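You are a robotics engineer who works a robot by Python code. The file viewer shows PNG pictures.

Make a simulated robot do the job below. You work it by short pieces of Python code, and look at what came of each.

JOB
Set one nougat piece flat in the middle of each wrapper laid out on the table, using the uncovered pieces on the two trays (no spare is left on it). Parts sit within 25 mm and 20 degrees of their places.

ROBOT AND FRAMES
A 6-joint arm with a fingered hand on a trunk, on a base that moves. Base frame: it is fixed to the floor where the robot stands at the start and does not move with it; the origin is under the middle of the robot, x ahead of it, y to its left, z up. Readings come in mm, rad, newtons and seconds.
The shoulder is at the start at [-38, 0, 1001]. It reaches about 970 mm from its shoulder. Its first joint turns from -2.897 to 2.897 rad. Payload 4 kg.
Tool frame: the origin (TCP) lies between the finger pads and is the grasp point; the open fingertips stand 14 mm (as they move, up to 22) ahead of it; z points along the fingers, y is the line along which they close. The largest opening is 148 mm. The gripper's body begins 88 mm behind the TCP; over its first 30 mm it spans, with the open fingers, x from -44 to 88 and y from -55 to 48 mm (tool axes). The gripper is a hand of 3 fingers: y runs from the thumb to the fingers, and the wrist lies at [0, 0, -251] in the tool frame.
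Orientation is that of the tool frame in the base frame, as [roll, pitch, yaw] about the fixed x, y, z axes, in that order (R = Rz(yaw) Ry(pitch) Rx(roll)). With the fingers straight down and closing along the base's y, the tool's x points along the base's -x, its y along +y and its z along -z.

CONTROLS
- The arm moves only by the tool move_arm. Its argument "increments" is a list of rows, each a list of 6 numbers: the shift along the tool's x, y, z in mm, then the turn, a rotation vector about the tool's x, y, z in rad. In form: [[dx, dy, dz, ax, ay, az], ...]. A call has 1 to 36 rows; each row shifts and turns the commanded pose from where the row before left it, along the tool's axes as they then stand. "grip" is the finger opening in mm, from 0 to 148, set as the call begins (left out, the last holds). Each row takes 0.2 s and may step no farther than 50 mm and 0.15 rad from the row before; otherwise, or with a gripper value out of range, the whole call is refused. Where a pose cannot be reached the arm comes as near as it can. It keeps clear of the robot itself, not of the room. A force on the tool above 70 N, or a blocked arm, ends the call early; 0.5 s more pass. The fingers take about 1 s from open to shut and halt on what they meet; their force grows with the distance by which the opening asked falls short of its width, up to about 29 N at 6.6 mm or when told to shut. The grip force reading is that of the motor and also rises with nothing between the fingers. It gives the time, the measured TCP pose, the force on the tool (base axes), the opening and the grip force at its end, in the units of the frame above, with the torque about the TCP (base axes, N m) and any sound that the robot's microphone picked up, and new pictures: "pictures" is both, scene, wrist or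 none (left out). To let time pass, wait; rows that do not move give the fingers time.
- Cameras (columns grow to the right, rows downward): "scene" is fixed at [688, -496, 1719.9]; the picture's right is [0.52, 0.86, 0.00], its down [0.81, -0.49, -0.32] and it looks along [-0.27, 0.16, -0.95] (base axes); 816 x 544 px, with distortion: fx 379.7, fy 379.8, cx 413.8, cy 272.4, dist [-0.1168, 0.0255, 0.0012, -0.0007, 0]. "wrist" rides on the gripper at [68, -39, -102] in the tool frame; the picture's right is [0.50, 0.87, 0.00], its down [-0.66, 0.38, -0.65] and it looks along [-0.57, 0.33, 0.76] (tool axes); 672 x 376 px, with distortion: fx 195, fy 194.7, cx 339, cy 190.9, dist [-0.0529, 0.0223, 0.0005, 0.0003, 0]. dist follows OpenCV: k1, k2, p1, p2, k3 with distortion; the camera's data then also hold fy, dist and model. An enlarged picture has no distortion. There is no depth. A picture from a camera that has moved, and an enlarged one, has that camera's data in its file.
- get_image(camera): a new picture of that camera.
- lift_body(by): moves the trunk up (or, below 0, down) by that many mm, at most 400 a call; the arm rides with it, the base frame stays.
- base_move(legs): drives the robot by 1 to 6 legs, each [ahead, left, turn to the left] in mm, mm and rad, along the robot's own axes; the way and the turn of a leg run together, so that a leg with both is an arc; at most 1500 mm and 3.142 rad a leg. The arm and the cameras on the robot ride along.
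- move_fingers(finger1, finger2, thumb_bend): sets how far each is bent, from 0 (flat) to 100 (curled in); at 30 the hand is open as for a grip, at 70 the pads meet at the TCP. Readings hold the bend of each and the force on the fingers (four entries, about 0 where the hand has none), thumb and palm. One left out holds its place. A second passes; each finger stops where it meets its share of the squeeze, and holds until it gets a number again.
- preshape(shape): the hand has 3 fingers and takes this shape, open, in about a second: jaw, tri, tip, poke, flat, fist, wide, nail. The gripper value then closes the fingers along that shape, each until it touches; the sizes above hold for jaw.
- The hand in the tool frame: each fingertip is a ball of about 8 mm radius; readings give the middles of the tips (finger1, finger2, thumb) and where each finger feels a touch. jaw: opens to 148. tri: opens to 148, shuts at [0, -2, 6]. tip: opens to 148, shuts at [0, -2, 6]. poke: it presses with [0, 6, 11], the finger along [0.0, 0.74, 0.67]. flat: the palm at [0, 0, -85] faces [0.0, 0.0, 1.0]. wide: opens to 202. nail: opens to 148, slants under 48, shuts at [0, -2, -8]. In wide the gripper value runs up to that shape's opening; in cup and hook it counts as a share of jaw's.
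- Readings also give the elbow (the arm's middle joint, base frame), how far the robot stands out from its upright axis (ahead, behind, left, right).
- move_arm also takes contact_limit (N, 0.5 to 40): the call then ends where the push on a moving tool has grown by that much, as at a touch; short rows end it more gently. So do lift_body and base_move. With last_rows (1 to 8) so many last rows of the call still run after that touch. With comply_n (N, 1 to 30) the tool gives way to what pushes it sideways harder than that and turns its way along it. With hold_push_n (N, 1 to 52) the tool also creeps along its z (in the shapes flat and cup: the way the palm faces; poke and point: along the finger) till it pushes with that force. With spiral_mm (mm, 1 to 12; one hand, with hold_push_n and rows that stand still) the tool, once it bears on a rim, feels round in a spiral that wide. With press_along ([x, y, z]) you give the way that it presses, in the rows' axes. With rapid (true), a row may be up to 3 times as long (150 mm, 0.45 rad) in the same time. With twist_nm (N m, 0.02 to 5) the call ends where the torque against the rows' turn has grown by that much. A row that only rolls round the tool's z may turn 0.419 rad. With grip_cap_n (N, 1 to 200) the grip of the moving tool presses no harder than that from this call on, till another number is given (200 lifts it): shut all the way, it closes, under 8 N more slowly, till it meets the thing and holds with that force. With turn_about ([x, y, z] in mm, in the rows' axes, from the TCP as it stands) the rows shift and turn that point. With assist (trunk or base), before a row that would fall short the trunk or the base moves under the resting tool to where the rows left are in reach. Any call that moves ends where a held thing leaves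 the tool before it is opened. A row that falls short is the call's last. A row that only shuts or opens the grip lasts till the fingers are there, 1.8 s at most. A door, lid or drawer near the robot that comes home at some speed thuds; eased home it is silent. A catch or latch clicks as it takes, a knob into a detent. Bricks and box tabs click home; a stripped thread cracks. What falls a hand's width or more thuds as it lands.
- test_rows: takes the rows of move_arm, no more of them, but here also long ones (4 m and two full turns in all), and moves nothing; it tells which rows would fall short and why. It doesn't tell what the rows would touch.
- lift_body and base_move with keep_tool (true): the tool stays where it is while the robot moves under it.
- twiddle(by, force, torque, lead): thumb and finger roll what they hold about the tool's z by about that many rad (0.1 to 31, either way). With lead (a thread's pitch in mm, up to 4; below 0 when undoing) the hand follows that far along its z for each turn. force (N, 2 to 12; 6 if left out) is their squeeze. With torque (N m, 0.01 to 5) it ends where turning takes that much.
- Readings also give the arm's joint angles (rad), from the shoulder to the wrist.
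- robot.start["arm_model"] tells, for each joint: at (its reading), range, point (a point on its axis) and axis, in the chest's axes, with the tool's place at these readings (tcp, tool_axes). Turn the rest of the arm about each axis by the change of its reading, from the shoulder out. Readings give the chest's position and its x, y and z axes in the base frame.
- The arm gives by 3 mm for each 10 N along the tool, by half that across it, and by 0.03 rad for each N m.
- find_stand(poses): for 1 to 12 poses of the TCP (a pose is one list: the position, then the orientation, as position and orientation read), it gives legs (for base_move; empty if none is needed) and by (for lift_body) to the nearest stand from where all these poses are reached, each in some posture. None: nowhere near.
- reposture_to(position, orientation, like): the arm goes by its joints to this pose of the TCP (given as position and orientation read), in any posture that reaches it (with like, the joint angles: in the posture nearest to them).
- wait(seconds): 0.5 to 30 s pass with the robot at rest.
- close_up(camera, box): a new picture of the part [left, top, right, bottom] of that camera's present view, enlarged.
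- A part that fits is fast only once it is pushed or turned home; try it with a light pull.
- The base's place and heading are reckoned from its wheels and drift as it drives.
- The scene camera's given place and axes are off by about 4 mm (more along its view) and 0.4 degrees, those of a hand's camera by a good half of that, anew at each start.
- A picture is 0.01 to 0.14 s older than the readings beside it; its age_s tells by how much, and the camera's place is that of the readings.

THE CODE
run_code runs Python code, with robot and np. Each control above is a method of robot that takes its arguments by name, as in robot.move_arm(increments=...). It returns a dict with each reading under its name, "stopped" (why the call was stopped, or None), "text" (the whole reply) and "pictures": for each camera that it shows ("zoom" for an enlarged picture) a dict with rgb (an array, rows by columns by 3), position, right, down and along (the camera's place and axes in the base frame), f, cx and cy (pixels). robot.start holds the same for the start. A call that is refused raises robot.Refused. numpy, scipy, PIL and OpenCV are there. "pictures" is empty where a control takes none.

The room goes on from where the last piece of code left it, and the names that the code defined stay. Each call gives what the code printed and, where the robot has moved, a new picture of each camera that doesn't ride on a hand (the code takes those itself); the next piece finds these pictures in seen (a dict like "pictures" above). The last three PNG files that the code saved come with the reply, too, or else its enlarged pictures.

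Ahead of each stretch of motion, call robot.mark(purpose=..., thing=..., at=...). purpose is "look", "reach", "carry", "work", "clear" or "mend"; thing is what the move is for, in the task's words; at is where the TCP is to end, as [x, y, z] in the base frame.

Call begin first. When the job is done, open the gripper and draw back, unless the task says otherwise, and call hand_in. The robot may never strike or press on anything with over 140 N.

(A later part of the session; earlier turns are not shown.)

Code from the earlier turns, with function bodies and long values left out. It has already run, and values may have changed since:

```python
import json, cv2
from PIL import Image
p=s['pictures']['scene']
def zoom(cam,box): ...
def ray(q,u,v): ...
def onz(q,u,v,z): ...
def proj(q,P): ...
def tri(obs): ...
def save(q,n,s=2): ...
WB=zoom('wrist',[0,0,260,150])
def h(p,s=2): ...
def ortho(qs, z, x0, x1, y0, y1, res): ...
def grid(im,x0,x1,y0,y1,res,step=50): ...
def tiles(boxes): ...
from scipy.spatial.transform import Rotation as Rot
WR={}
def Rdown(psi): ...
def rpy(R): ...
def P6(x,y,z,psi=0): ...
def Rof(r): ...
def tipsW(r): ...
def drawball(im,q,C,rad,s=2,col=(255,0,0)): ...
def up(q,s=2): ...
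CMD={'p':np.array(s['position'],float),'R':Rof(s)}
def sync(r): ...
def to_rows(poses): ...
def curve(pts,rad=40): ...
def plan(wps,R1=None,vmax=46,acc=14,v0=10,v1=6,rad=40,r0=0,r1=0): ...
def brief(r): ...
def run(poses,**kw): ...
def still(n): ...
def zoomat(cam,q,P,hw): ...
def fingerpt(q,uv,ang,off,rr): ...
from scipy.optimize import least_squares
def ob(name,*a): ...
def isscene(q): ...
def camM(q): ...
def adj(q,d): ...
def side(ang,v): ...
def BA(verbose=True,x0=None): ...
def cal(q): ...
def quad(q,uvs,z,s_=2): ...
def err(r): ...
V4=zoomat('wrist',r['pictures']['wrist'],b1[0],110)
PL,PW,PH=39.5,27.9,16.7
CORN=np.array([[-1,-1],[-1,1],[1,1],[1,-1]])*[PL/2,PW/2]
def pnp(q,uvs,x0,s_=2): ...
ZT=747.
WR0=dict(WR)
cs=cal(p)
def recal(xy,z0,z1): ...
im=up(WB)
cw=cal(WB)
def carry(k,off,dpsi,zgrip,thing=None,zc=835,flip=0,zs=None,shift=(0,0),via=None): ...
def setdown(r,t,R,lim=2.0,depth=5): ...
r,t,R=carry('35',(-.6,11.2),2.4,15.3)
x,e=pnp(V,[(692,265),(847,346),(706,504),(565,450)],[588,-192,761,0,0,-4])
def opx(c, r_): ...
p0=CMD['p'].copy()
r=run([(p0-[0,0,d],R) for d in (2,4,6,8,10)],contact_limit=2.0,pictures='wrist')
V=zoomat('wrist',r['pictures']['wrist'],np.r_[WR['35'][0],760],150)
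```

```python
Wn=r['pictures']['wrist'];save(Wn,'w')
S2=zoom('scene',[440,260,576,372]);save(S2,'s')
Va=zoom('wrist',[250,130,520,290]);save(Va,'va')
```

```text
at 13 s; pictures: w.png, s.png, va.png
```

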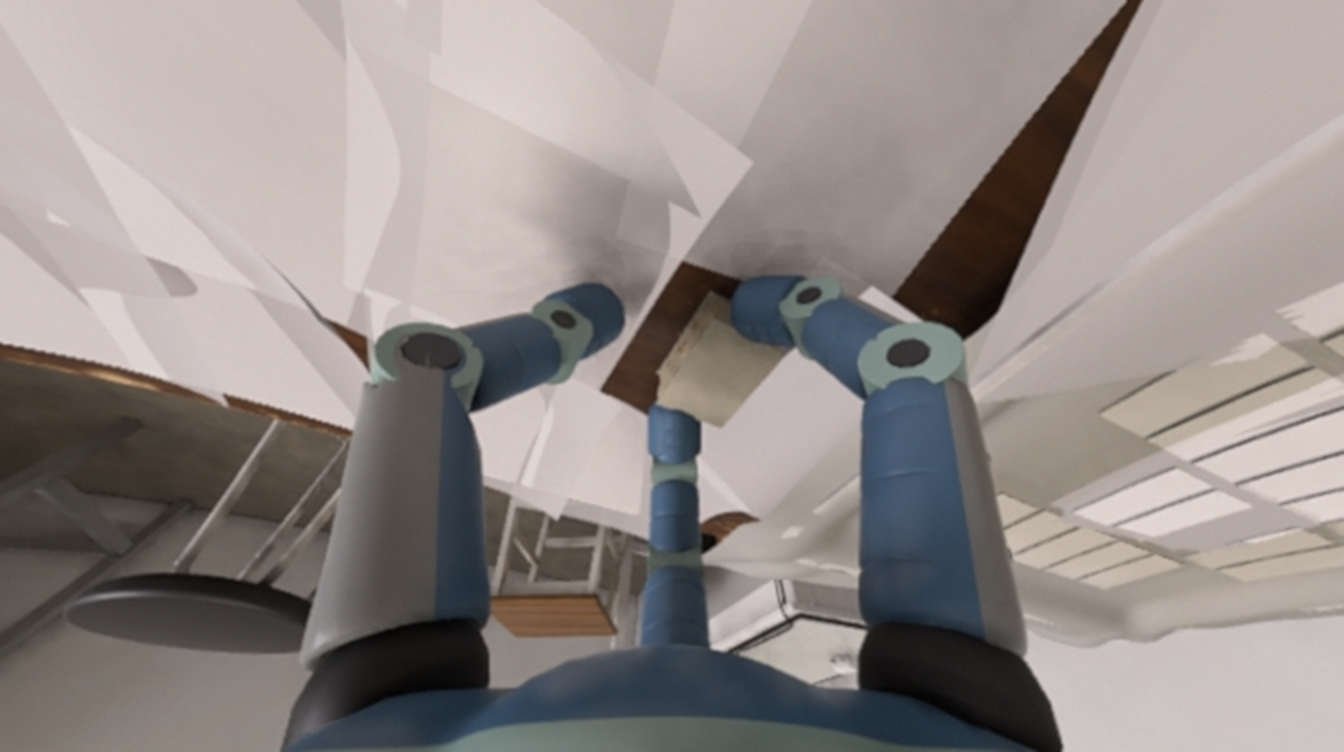

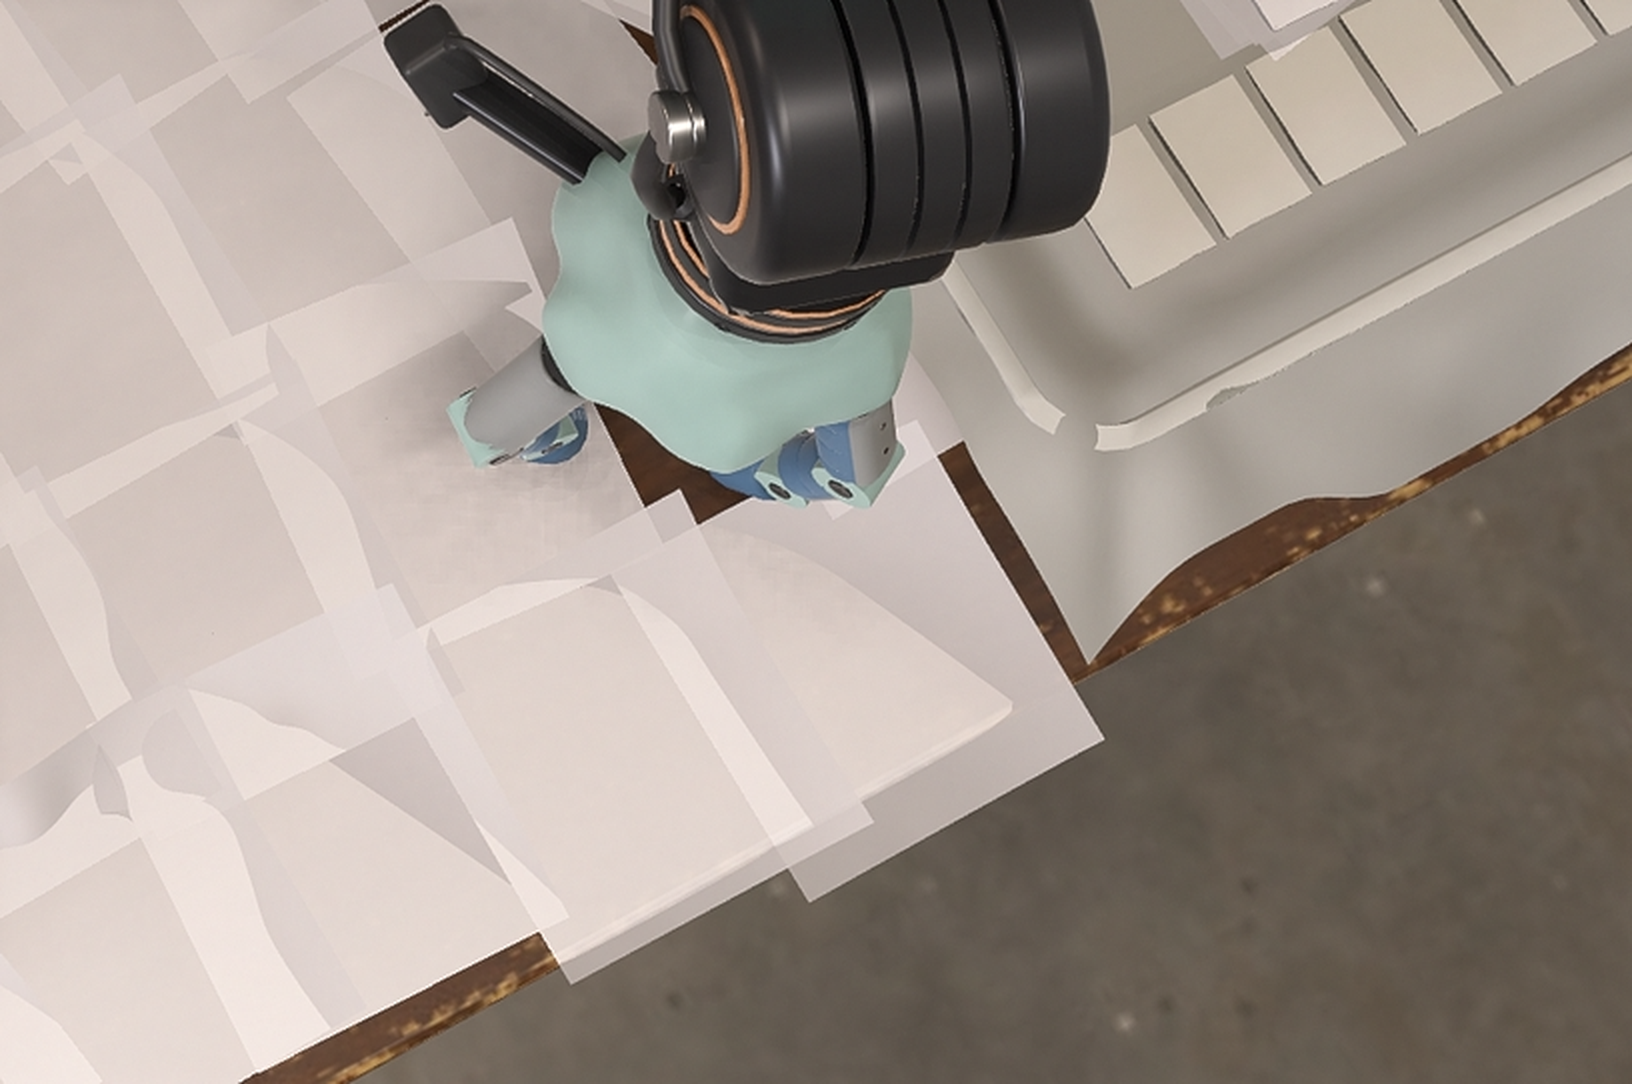

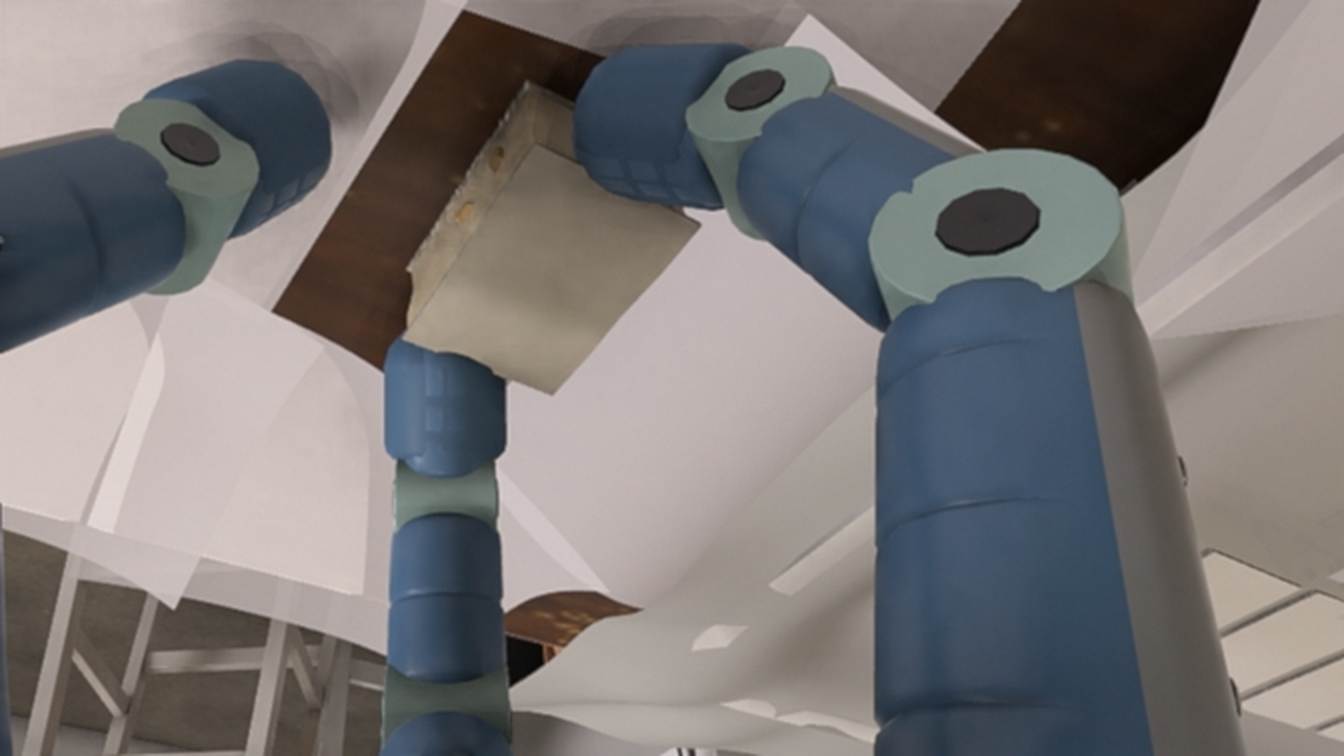

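```python
cS2=cal(S2);cVa=cal(Va)
print('orig W35',WR['35'][2].round(0))
for z in (744,748,752,756,760):
    print(z,'FL',onz(cS2,*h((833,518)),z).round(1),'far edge',onz(cS2,*h((962,440)),z).round(1),'NL',onz(cVa,*h((808,14)),z).round(1),'near edge',onz(cVa,*h((985,150)),z).round(1))
print('W46 nr',tri([(cS2,*h((681,490))),(cal(V),*h((478,446)))]))
print('W47 nr',tri([(cS2,*h((918,419))),(cVa,*h((560,535)))]))
print('W34/W46 cross',tri([(cS2,*h((646,506))),(cVa,*h((272,312)))]))
x,e=pnp(Va,[(538,144),(701,224),(553,395),(405,338)],[588,-192,761,0,0,-4]);print(x,e,'in tool',Rof(r).T@(x[:3]-r['position']))
Vb=zoom('wrist',[360,120,480,190]);save(Vb,'vb')
Vc=zoom('wrist',[320,190,440,290]);save(Vc,'vc')
S3=zoom('scene',[495,285,540,325]);save(S3,'s')
```

```text
orig W35 [[ 535. -236.]
 [ 542. -144.]
 [ 643. -151.]
 [ 635. -244.]]
744 FL [ 642.7 -177.5  744. ] far edge [ 643.1 -133.8  744. ] NL [ 545.2 -169.4  744. ] near edge [ 552.6 -130.5  744. ]
748 FL [ 642.8 -178.9  748. ] far edge [ 643.3 -135.3  748. ] NL [ 544.2 -171.6  748. ] near edge [ 551.3 -134.   748. ]
752 FL [ 643.  -180.2  752. ] far edge [ 643.5 -136.8  752. ] NL [ 543.2 -173.8  752. ] near edge [ 550.1 -137.6  752. ]
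756 FL [ 643.2 -181.5  756. ] far edge [ 643.7 -138.3  756. ] NL [ 542.3 -176.   756. ] near edge [ 548.9 -141.1  756. ]
760 FL [ 643.4 -182.8  760. ] far edge [ 643.9 -139.8  760. ] NL [ 541.3 -178.2  760. ] near edge [ 547.7 -144.6  760. ]
W46 nr (array([ 615.62577273, -215.1570052 ,  760.03999367]), [np.float64(1.2240782243518542), np.float64(1.2240782243518462)])
W47 nr (array([ 635.35794397, -157.29435469,  771.41528168]), [np.float64(6.304571728304794), np.float64(6.304571728304832)])
W34/W46 cross (array([ 614.36653424, -224.24974313,  758.60058127]), [np.float64(0.03801197008892217), np.float64(0.038011970088992764)])
[ 5.919e+02 -1.876e+02  7.593e+02 -4.000e-01 -2.500e+00 -6.100e+00] 0.0 in tool [-2.8556026  18.90684872  0.6830851 ]
at 13 s; pictures: vb.png, vc.png, s.png
```

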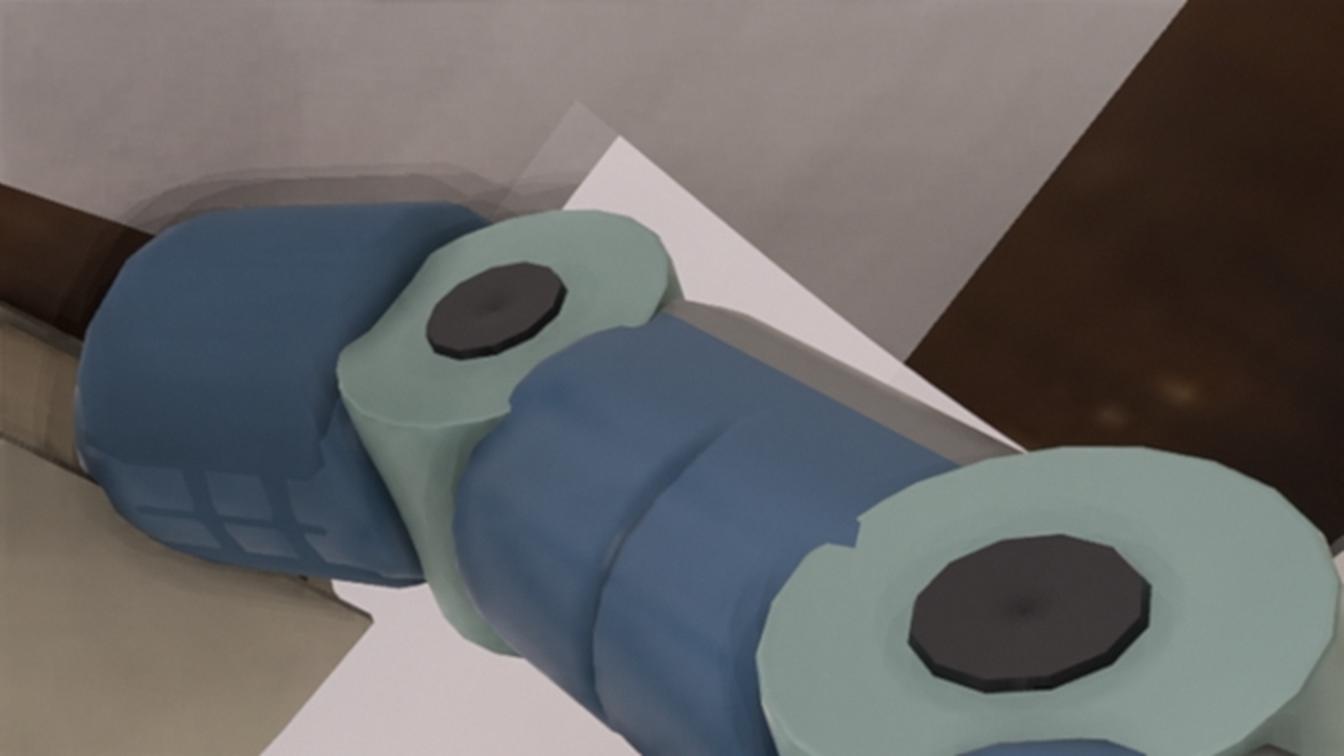

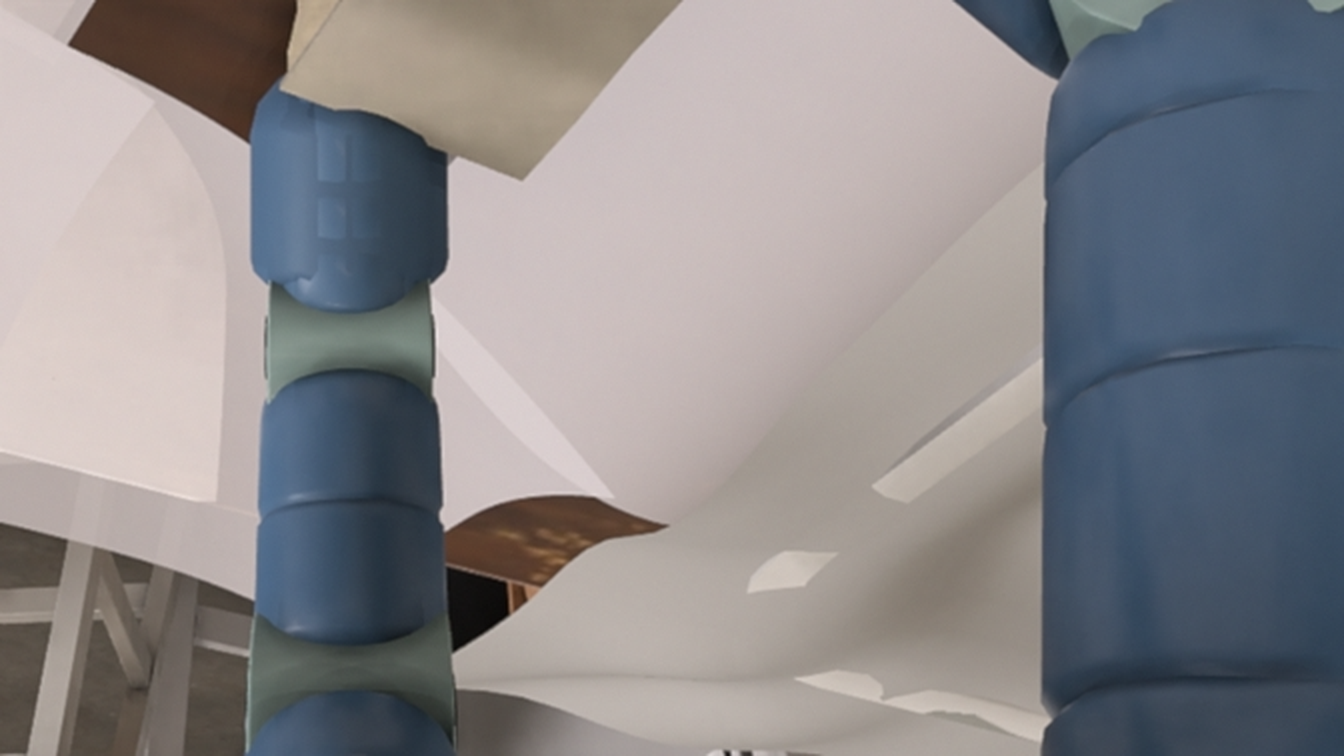

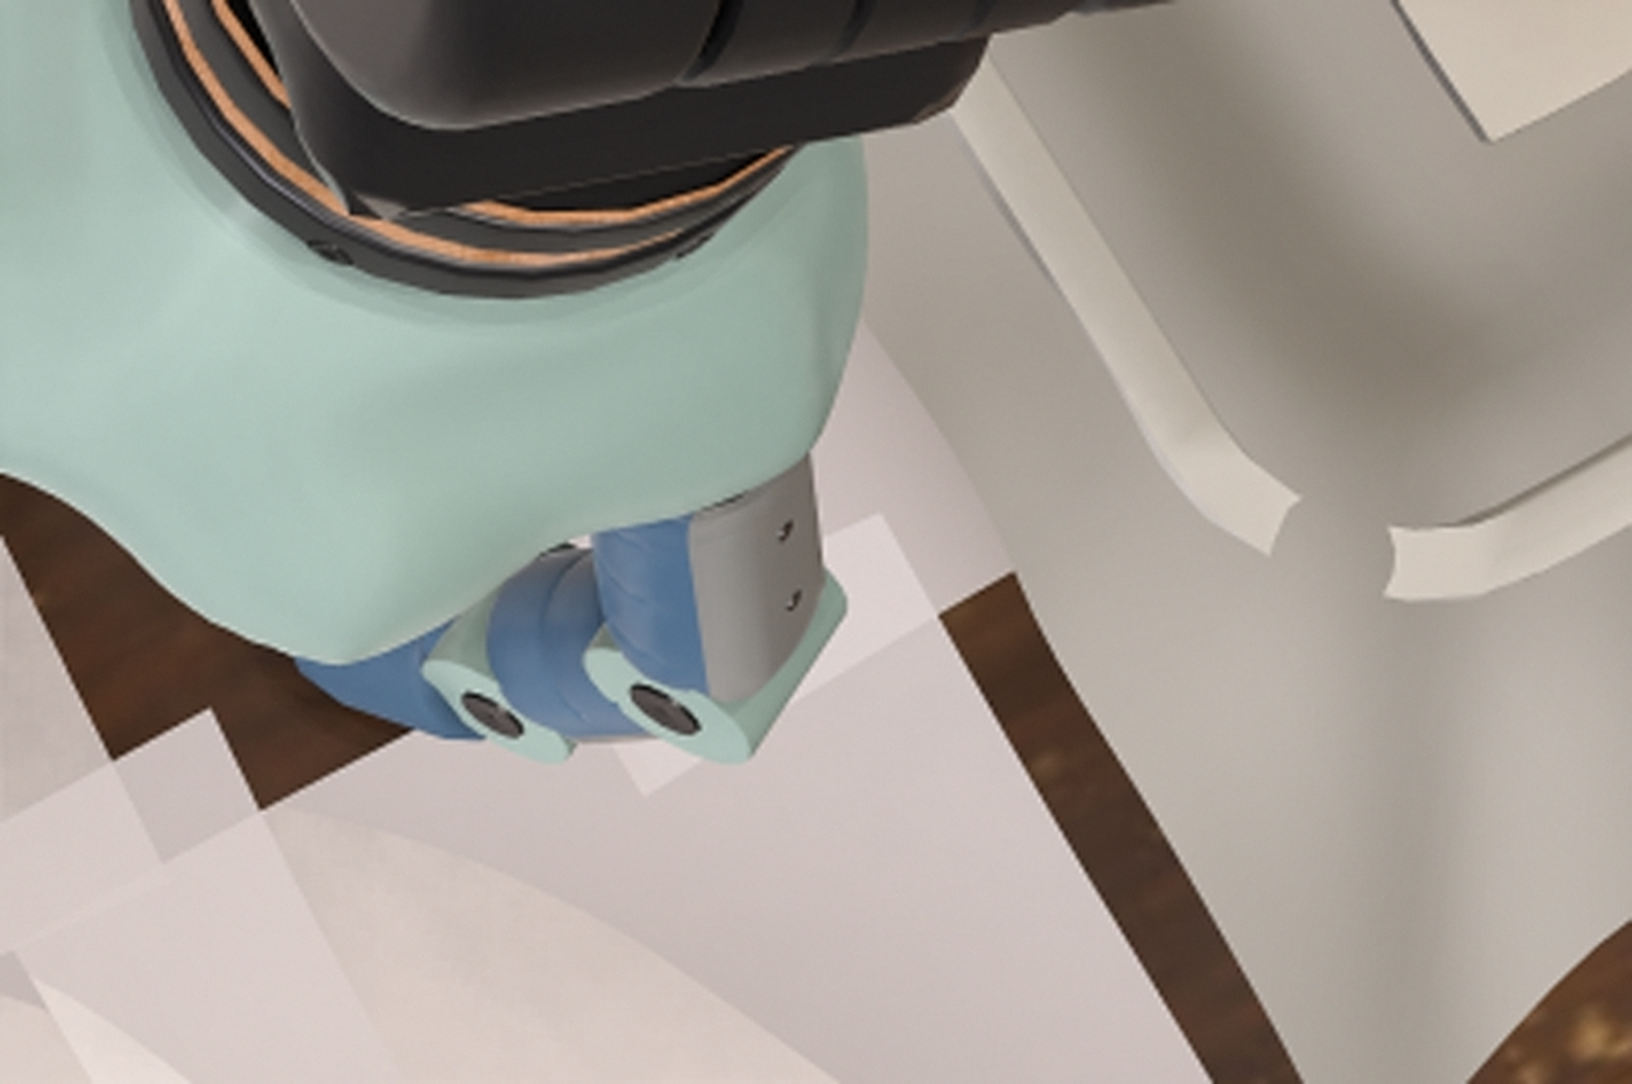

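```python
ZT=745.
for k,(c,a,xy) in WR0.items():
    q4=np.array([recal(v,758,ZT+3)[:2] for v in xy]);WR[k]=(q4.mean(0),a,q4)
c,a,_=WR['34'];R=Rdown(a-1.1);t=np.r_[c,0]-R@np.array([-.3,17.3,0]);t[2]=ZT+14.7+4
robot.mark(purpose='mend',thing='nougat piece to the next wrapper',at=[float(v) for v in t])
p0=CMD['p']
ps=plan([np.r_[p0[:2],797],np.r_[t[:2],797],t+[0,0,2]],R,rad=18,v0=6,v1=4,acc=8,r0=15,r1=15)
r=run(ps,pictures='wrist');print(t)
Wn=r['pictures']['wrist'];V=zoomat('wrist',Wn,np.r_[c,760],150);save(V,'v');save(Wn,'w')
S2=zoom('scene',[440,260,576,372]);save(S2,'s')
```

```text
t 14.7 stop None pos [565.9, -278.3, 765.1] err [-0.4  0.4 -0.6] rot [-0.05 -0.11  0.04] F [-0.2, -0.2, -1.2] w 40.6 ff 0.1 [14.2, 14.2, 0.0, 0.0, 0.0, 0.0] [[24.8, 14.4, 5.9], [-25.0, 13.8, 6.0], [0.3, -26.8, 6.4]] {'touch': [[20.7, 13.9, 6.0], [-20.0, 13.3, 6.3], None]}
[ 566.28073194 -278.70334054  763.7       ]
at 15 s; pictures: scene, v.png, w.png, s.png
```

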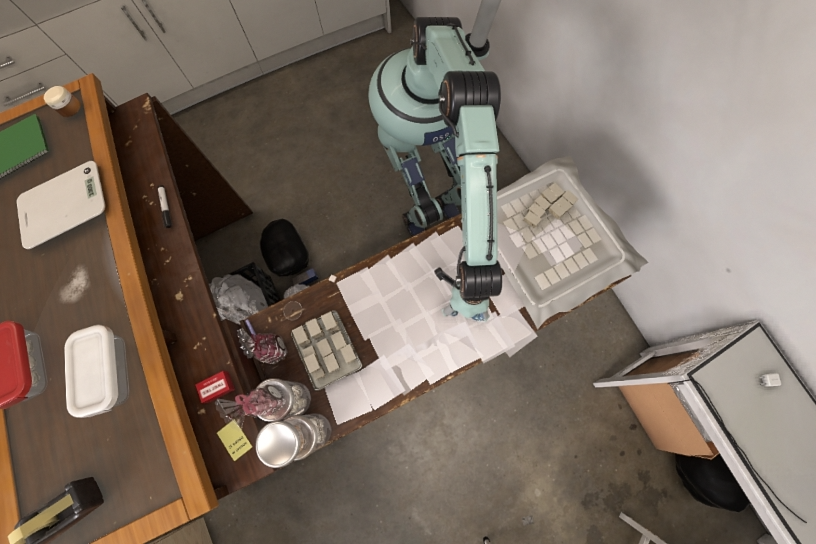

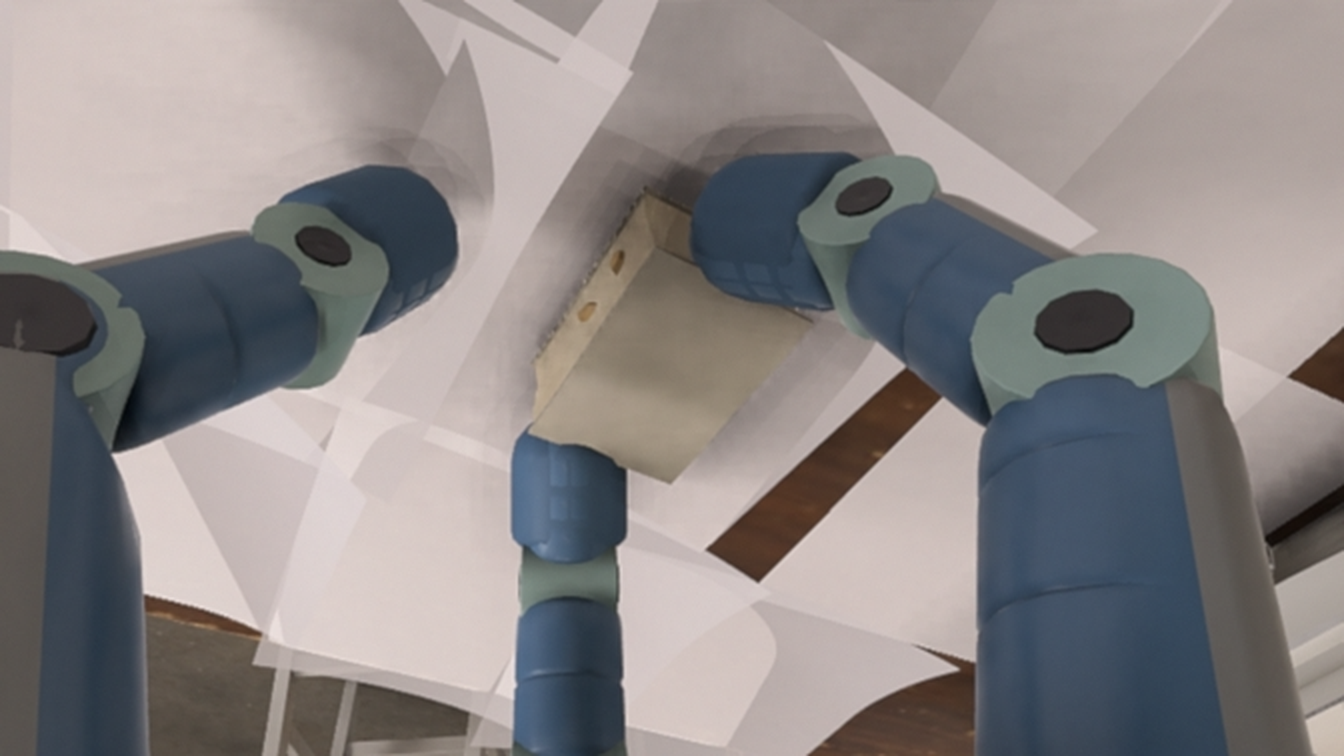

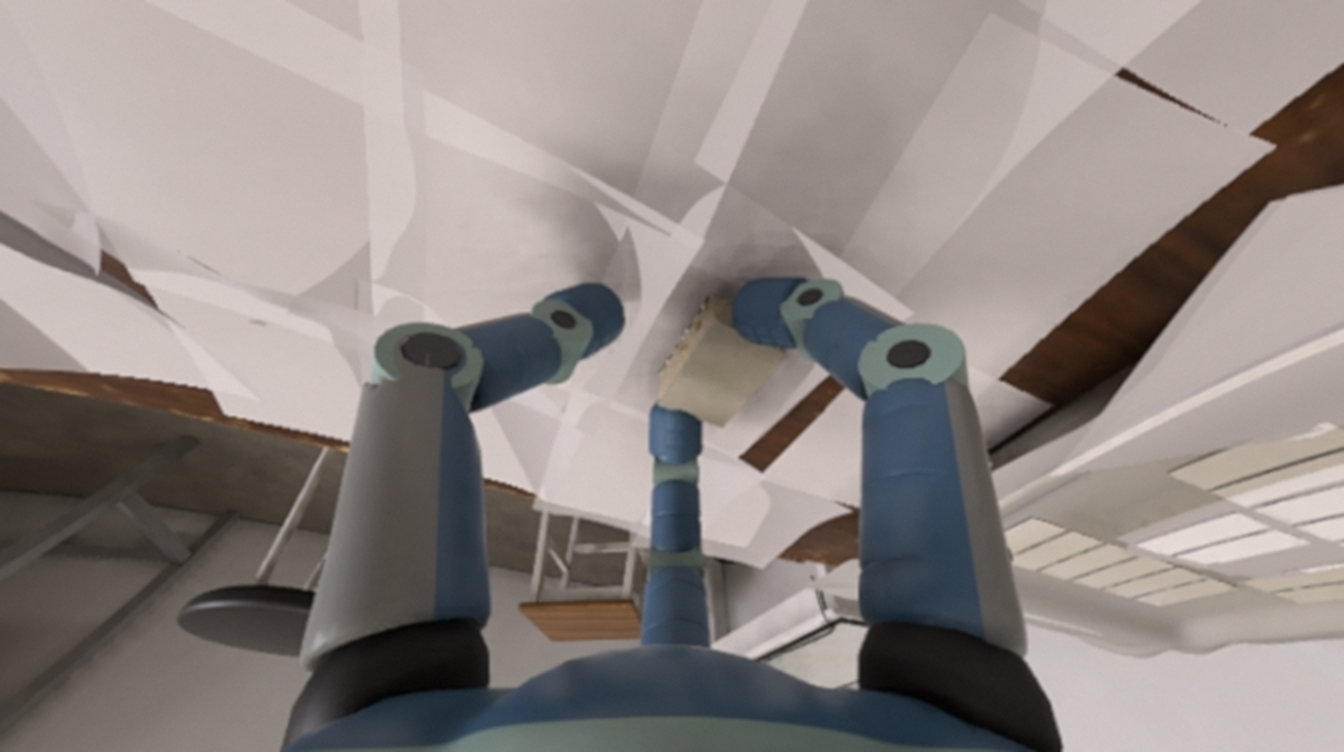

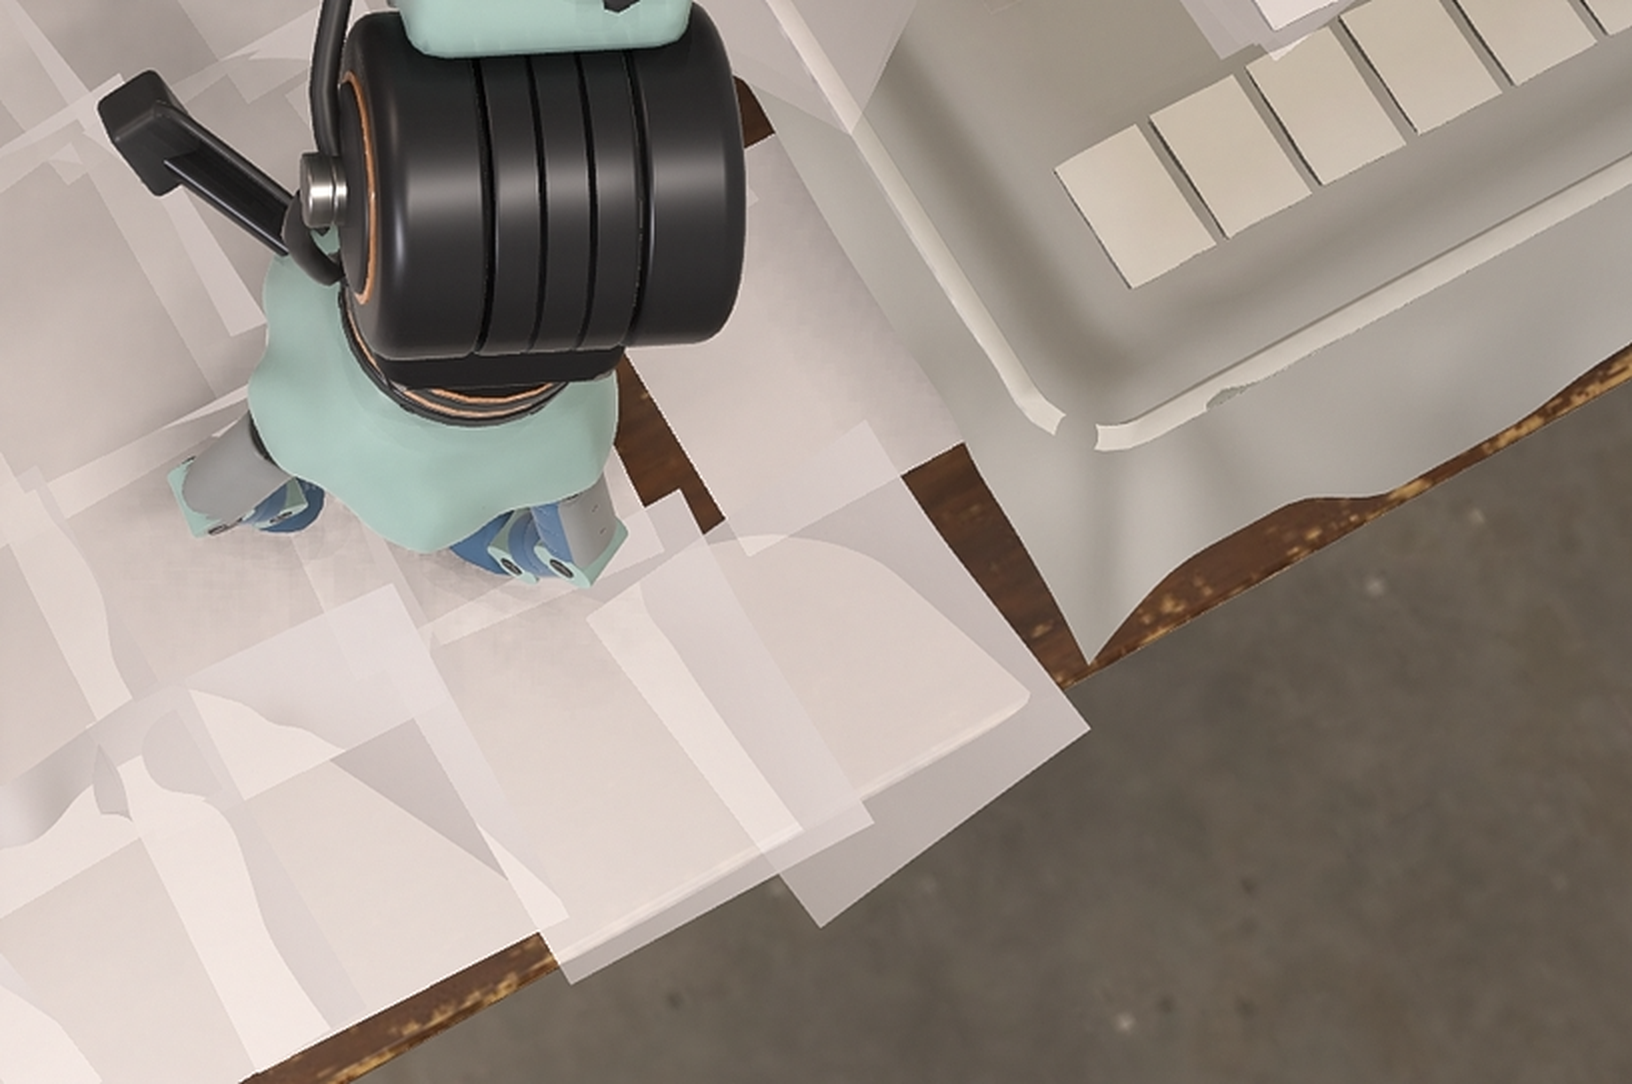

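```python
r=run([(CMD['p']-[0,0,2],CMD['R'])],pictures='wrist')
Vh=zoomat('wrist',r['pictures']['wrist'],np.r_[c,760],90);save(Vh,'va');rh=r
robot.mark(purpose='clear',thing='nougat piece',at=[float(v) for v in CMD['p']])
r=run(still(1),grip=60,pictures='wrist')
Vr=zoomat('wrist',r['pictures']['wrist'],np.r_[c,760],90);save(Vr,'vb');save(r['pictures']['wrist'],'w')
```

```text
t 15.2 stop None pos [565.4, -280.3, 764.0] err [-0.9 -1.6  0.3] rot [-0.07 -0.22  0.04] F [0.0, 0.4, 0.4] w 40.6 ff 0.2 [15.0, 15.0, 0.0, 0.0, 0.1, 0.1] [[24.8, 14.4, 5.9], [-24.8, 15.0, 6.0], [0.3, -26.8, 6.4]] {'touch': [[20.4, 13.8, 6.2], [-20.2, 13.8, 5.4], None]}
t 16.3 stop None pos [565.4, -280.3, 764.1] err [-0.9 -1.6  0.4] rot [-0.07 -0.22  0.04] F [0.9, 0.4, 0.4] w 59.5 ff 0.0 [4.0, 3.9, 0.1, 0.0, 0.0, 0.0] [[26.2, 20.8, 4.6], [-26.1, 21.5, 4.3], [0.3, -38.3, 5.9]] {'touch': [[19.9, 22.1, 4.0], [-20.1, 21.7, 4.7], None]}
at 16 s; pictures: scene, va.png, vb.png, w.png
```

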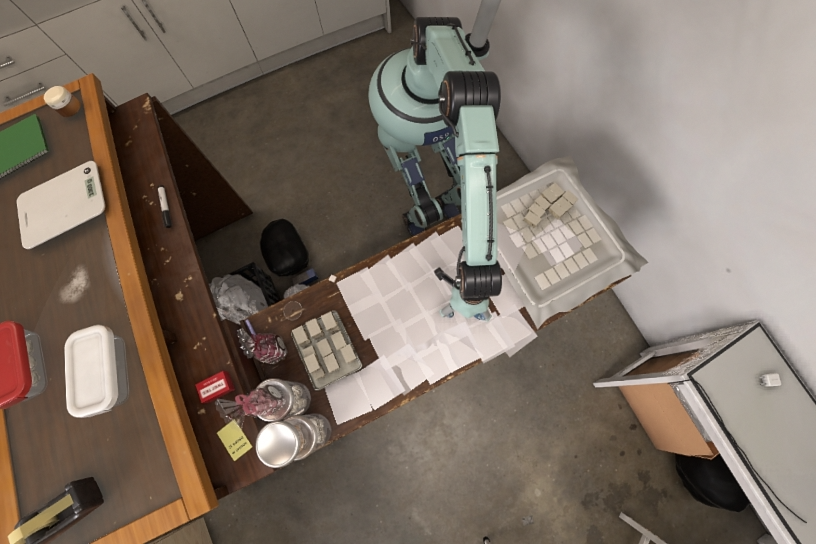

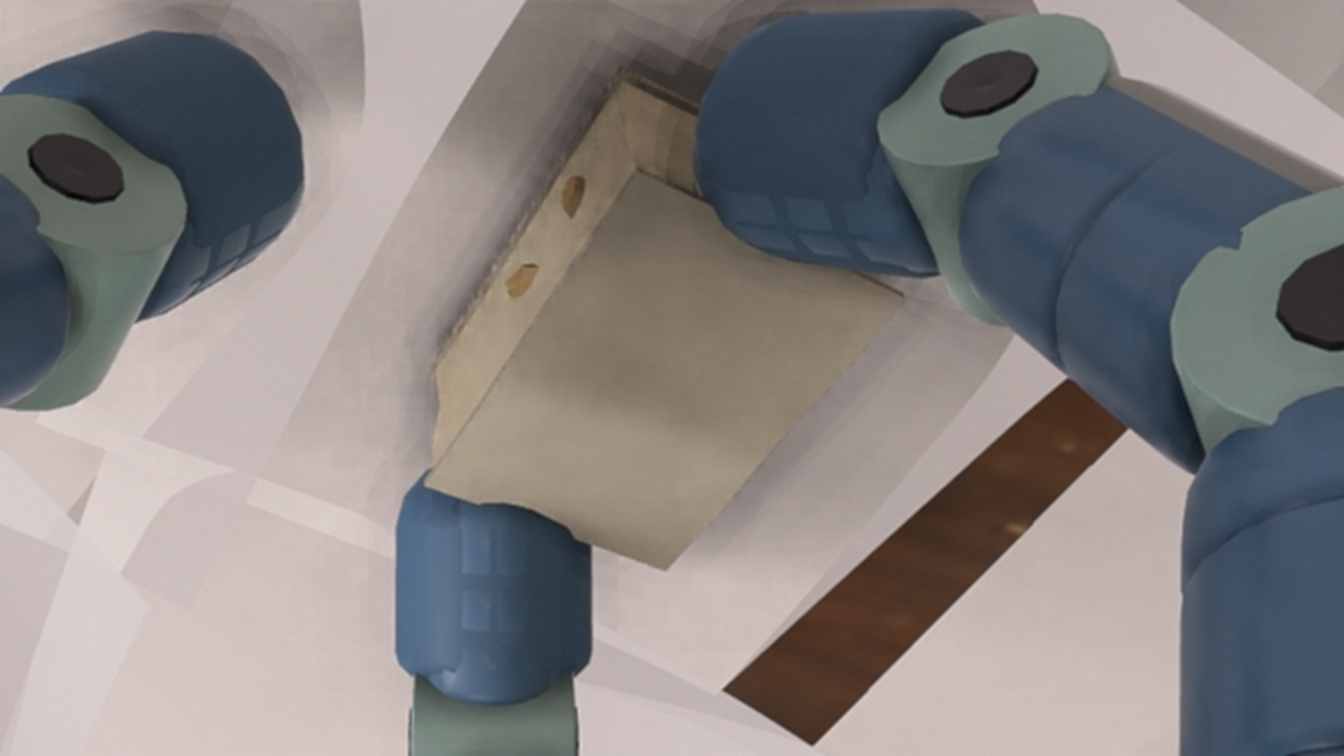

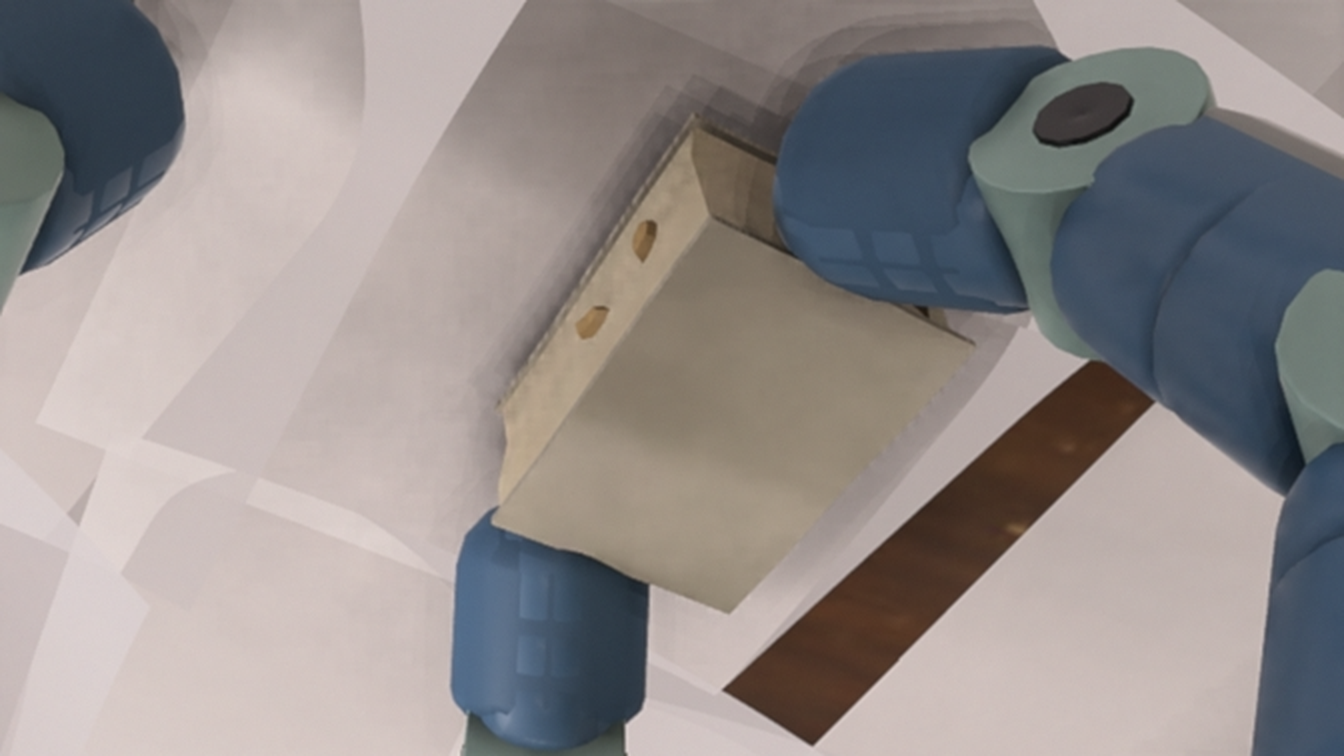

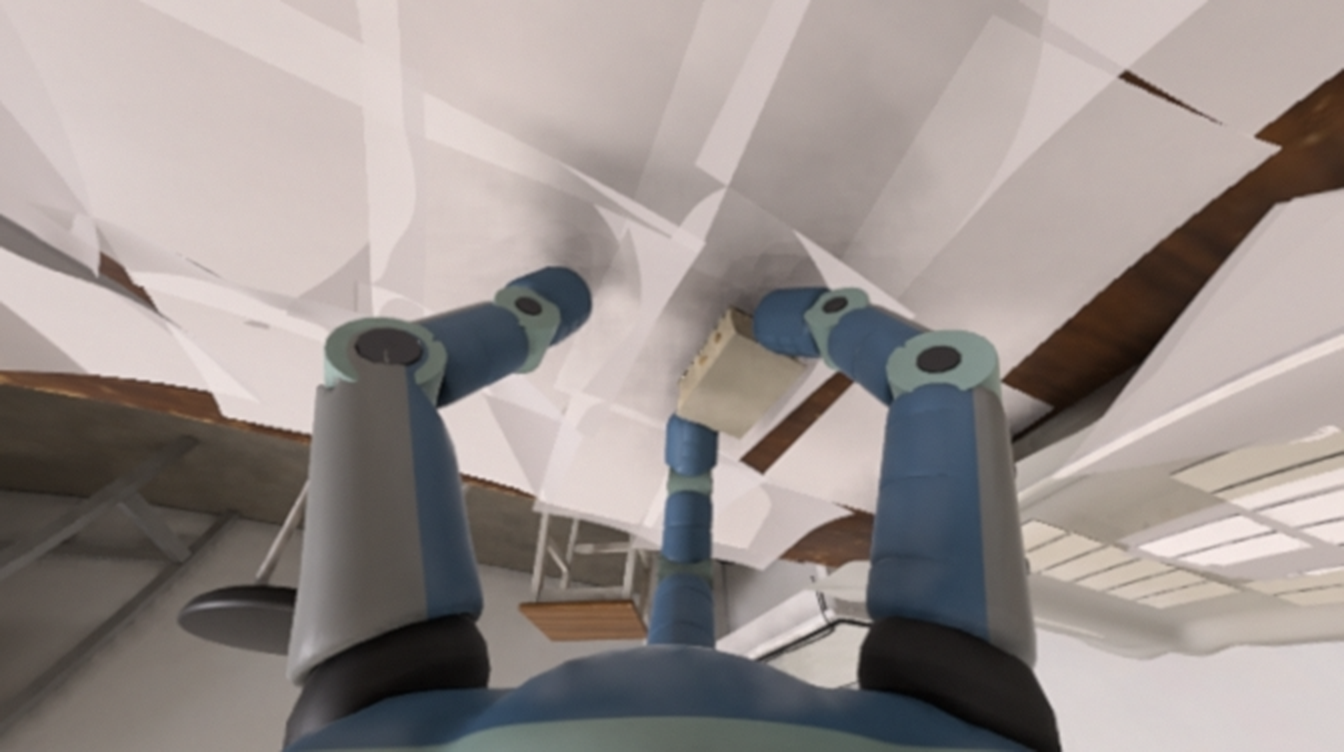

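```python
r=run(still(1),grip=74,pictures='wrist')
Vr2=zoomat('wrist',r['pictures']['wrist'],np.r_[c,760],90);save(Vr2,'vb');save(r['pictures']['wrist'],'w')
```

```text
t 17.2 stop None pos [565.4, -280.3, 764.2] err [-0.9 -1.6  0.5] rot [-0.07 -0.22  0.04] F [-0.7, -0.2, 0.3] w 73.6 ff 0.1 [0.0, 0.1, 0.0, 0.0, 0.0, 0.0] [[37.8, 22.8, 6.6], [-37.8, 21.7, 5.2], [0.3, -44.9, 5.6]] {}
at 17 s; pictures: scene, vb.png, w.png
```

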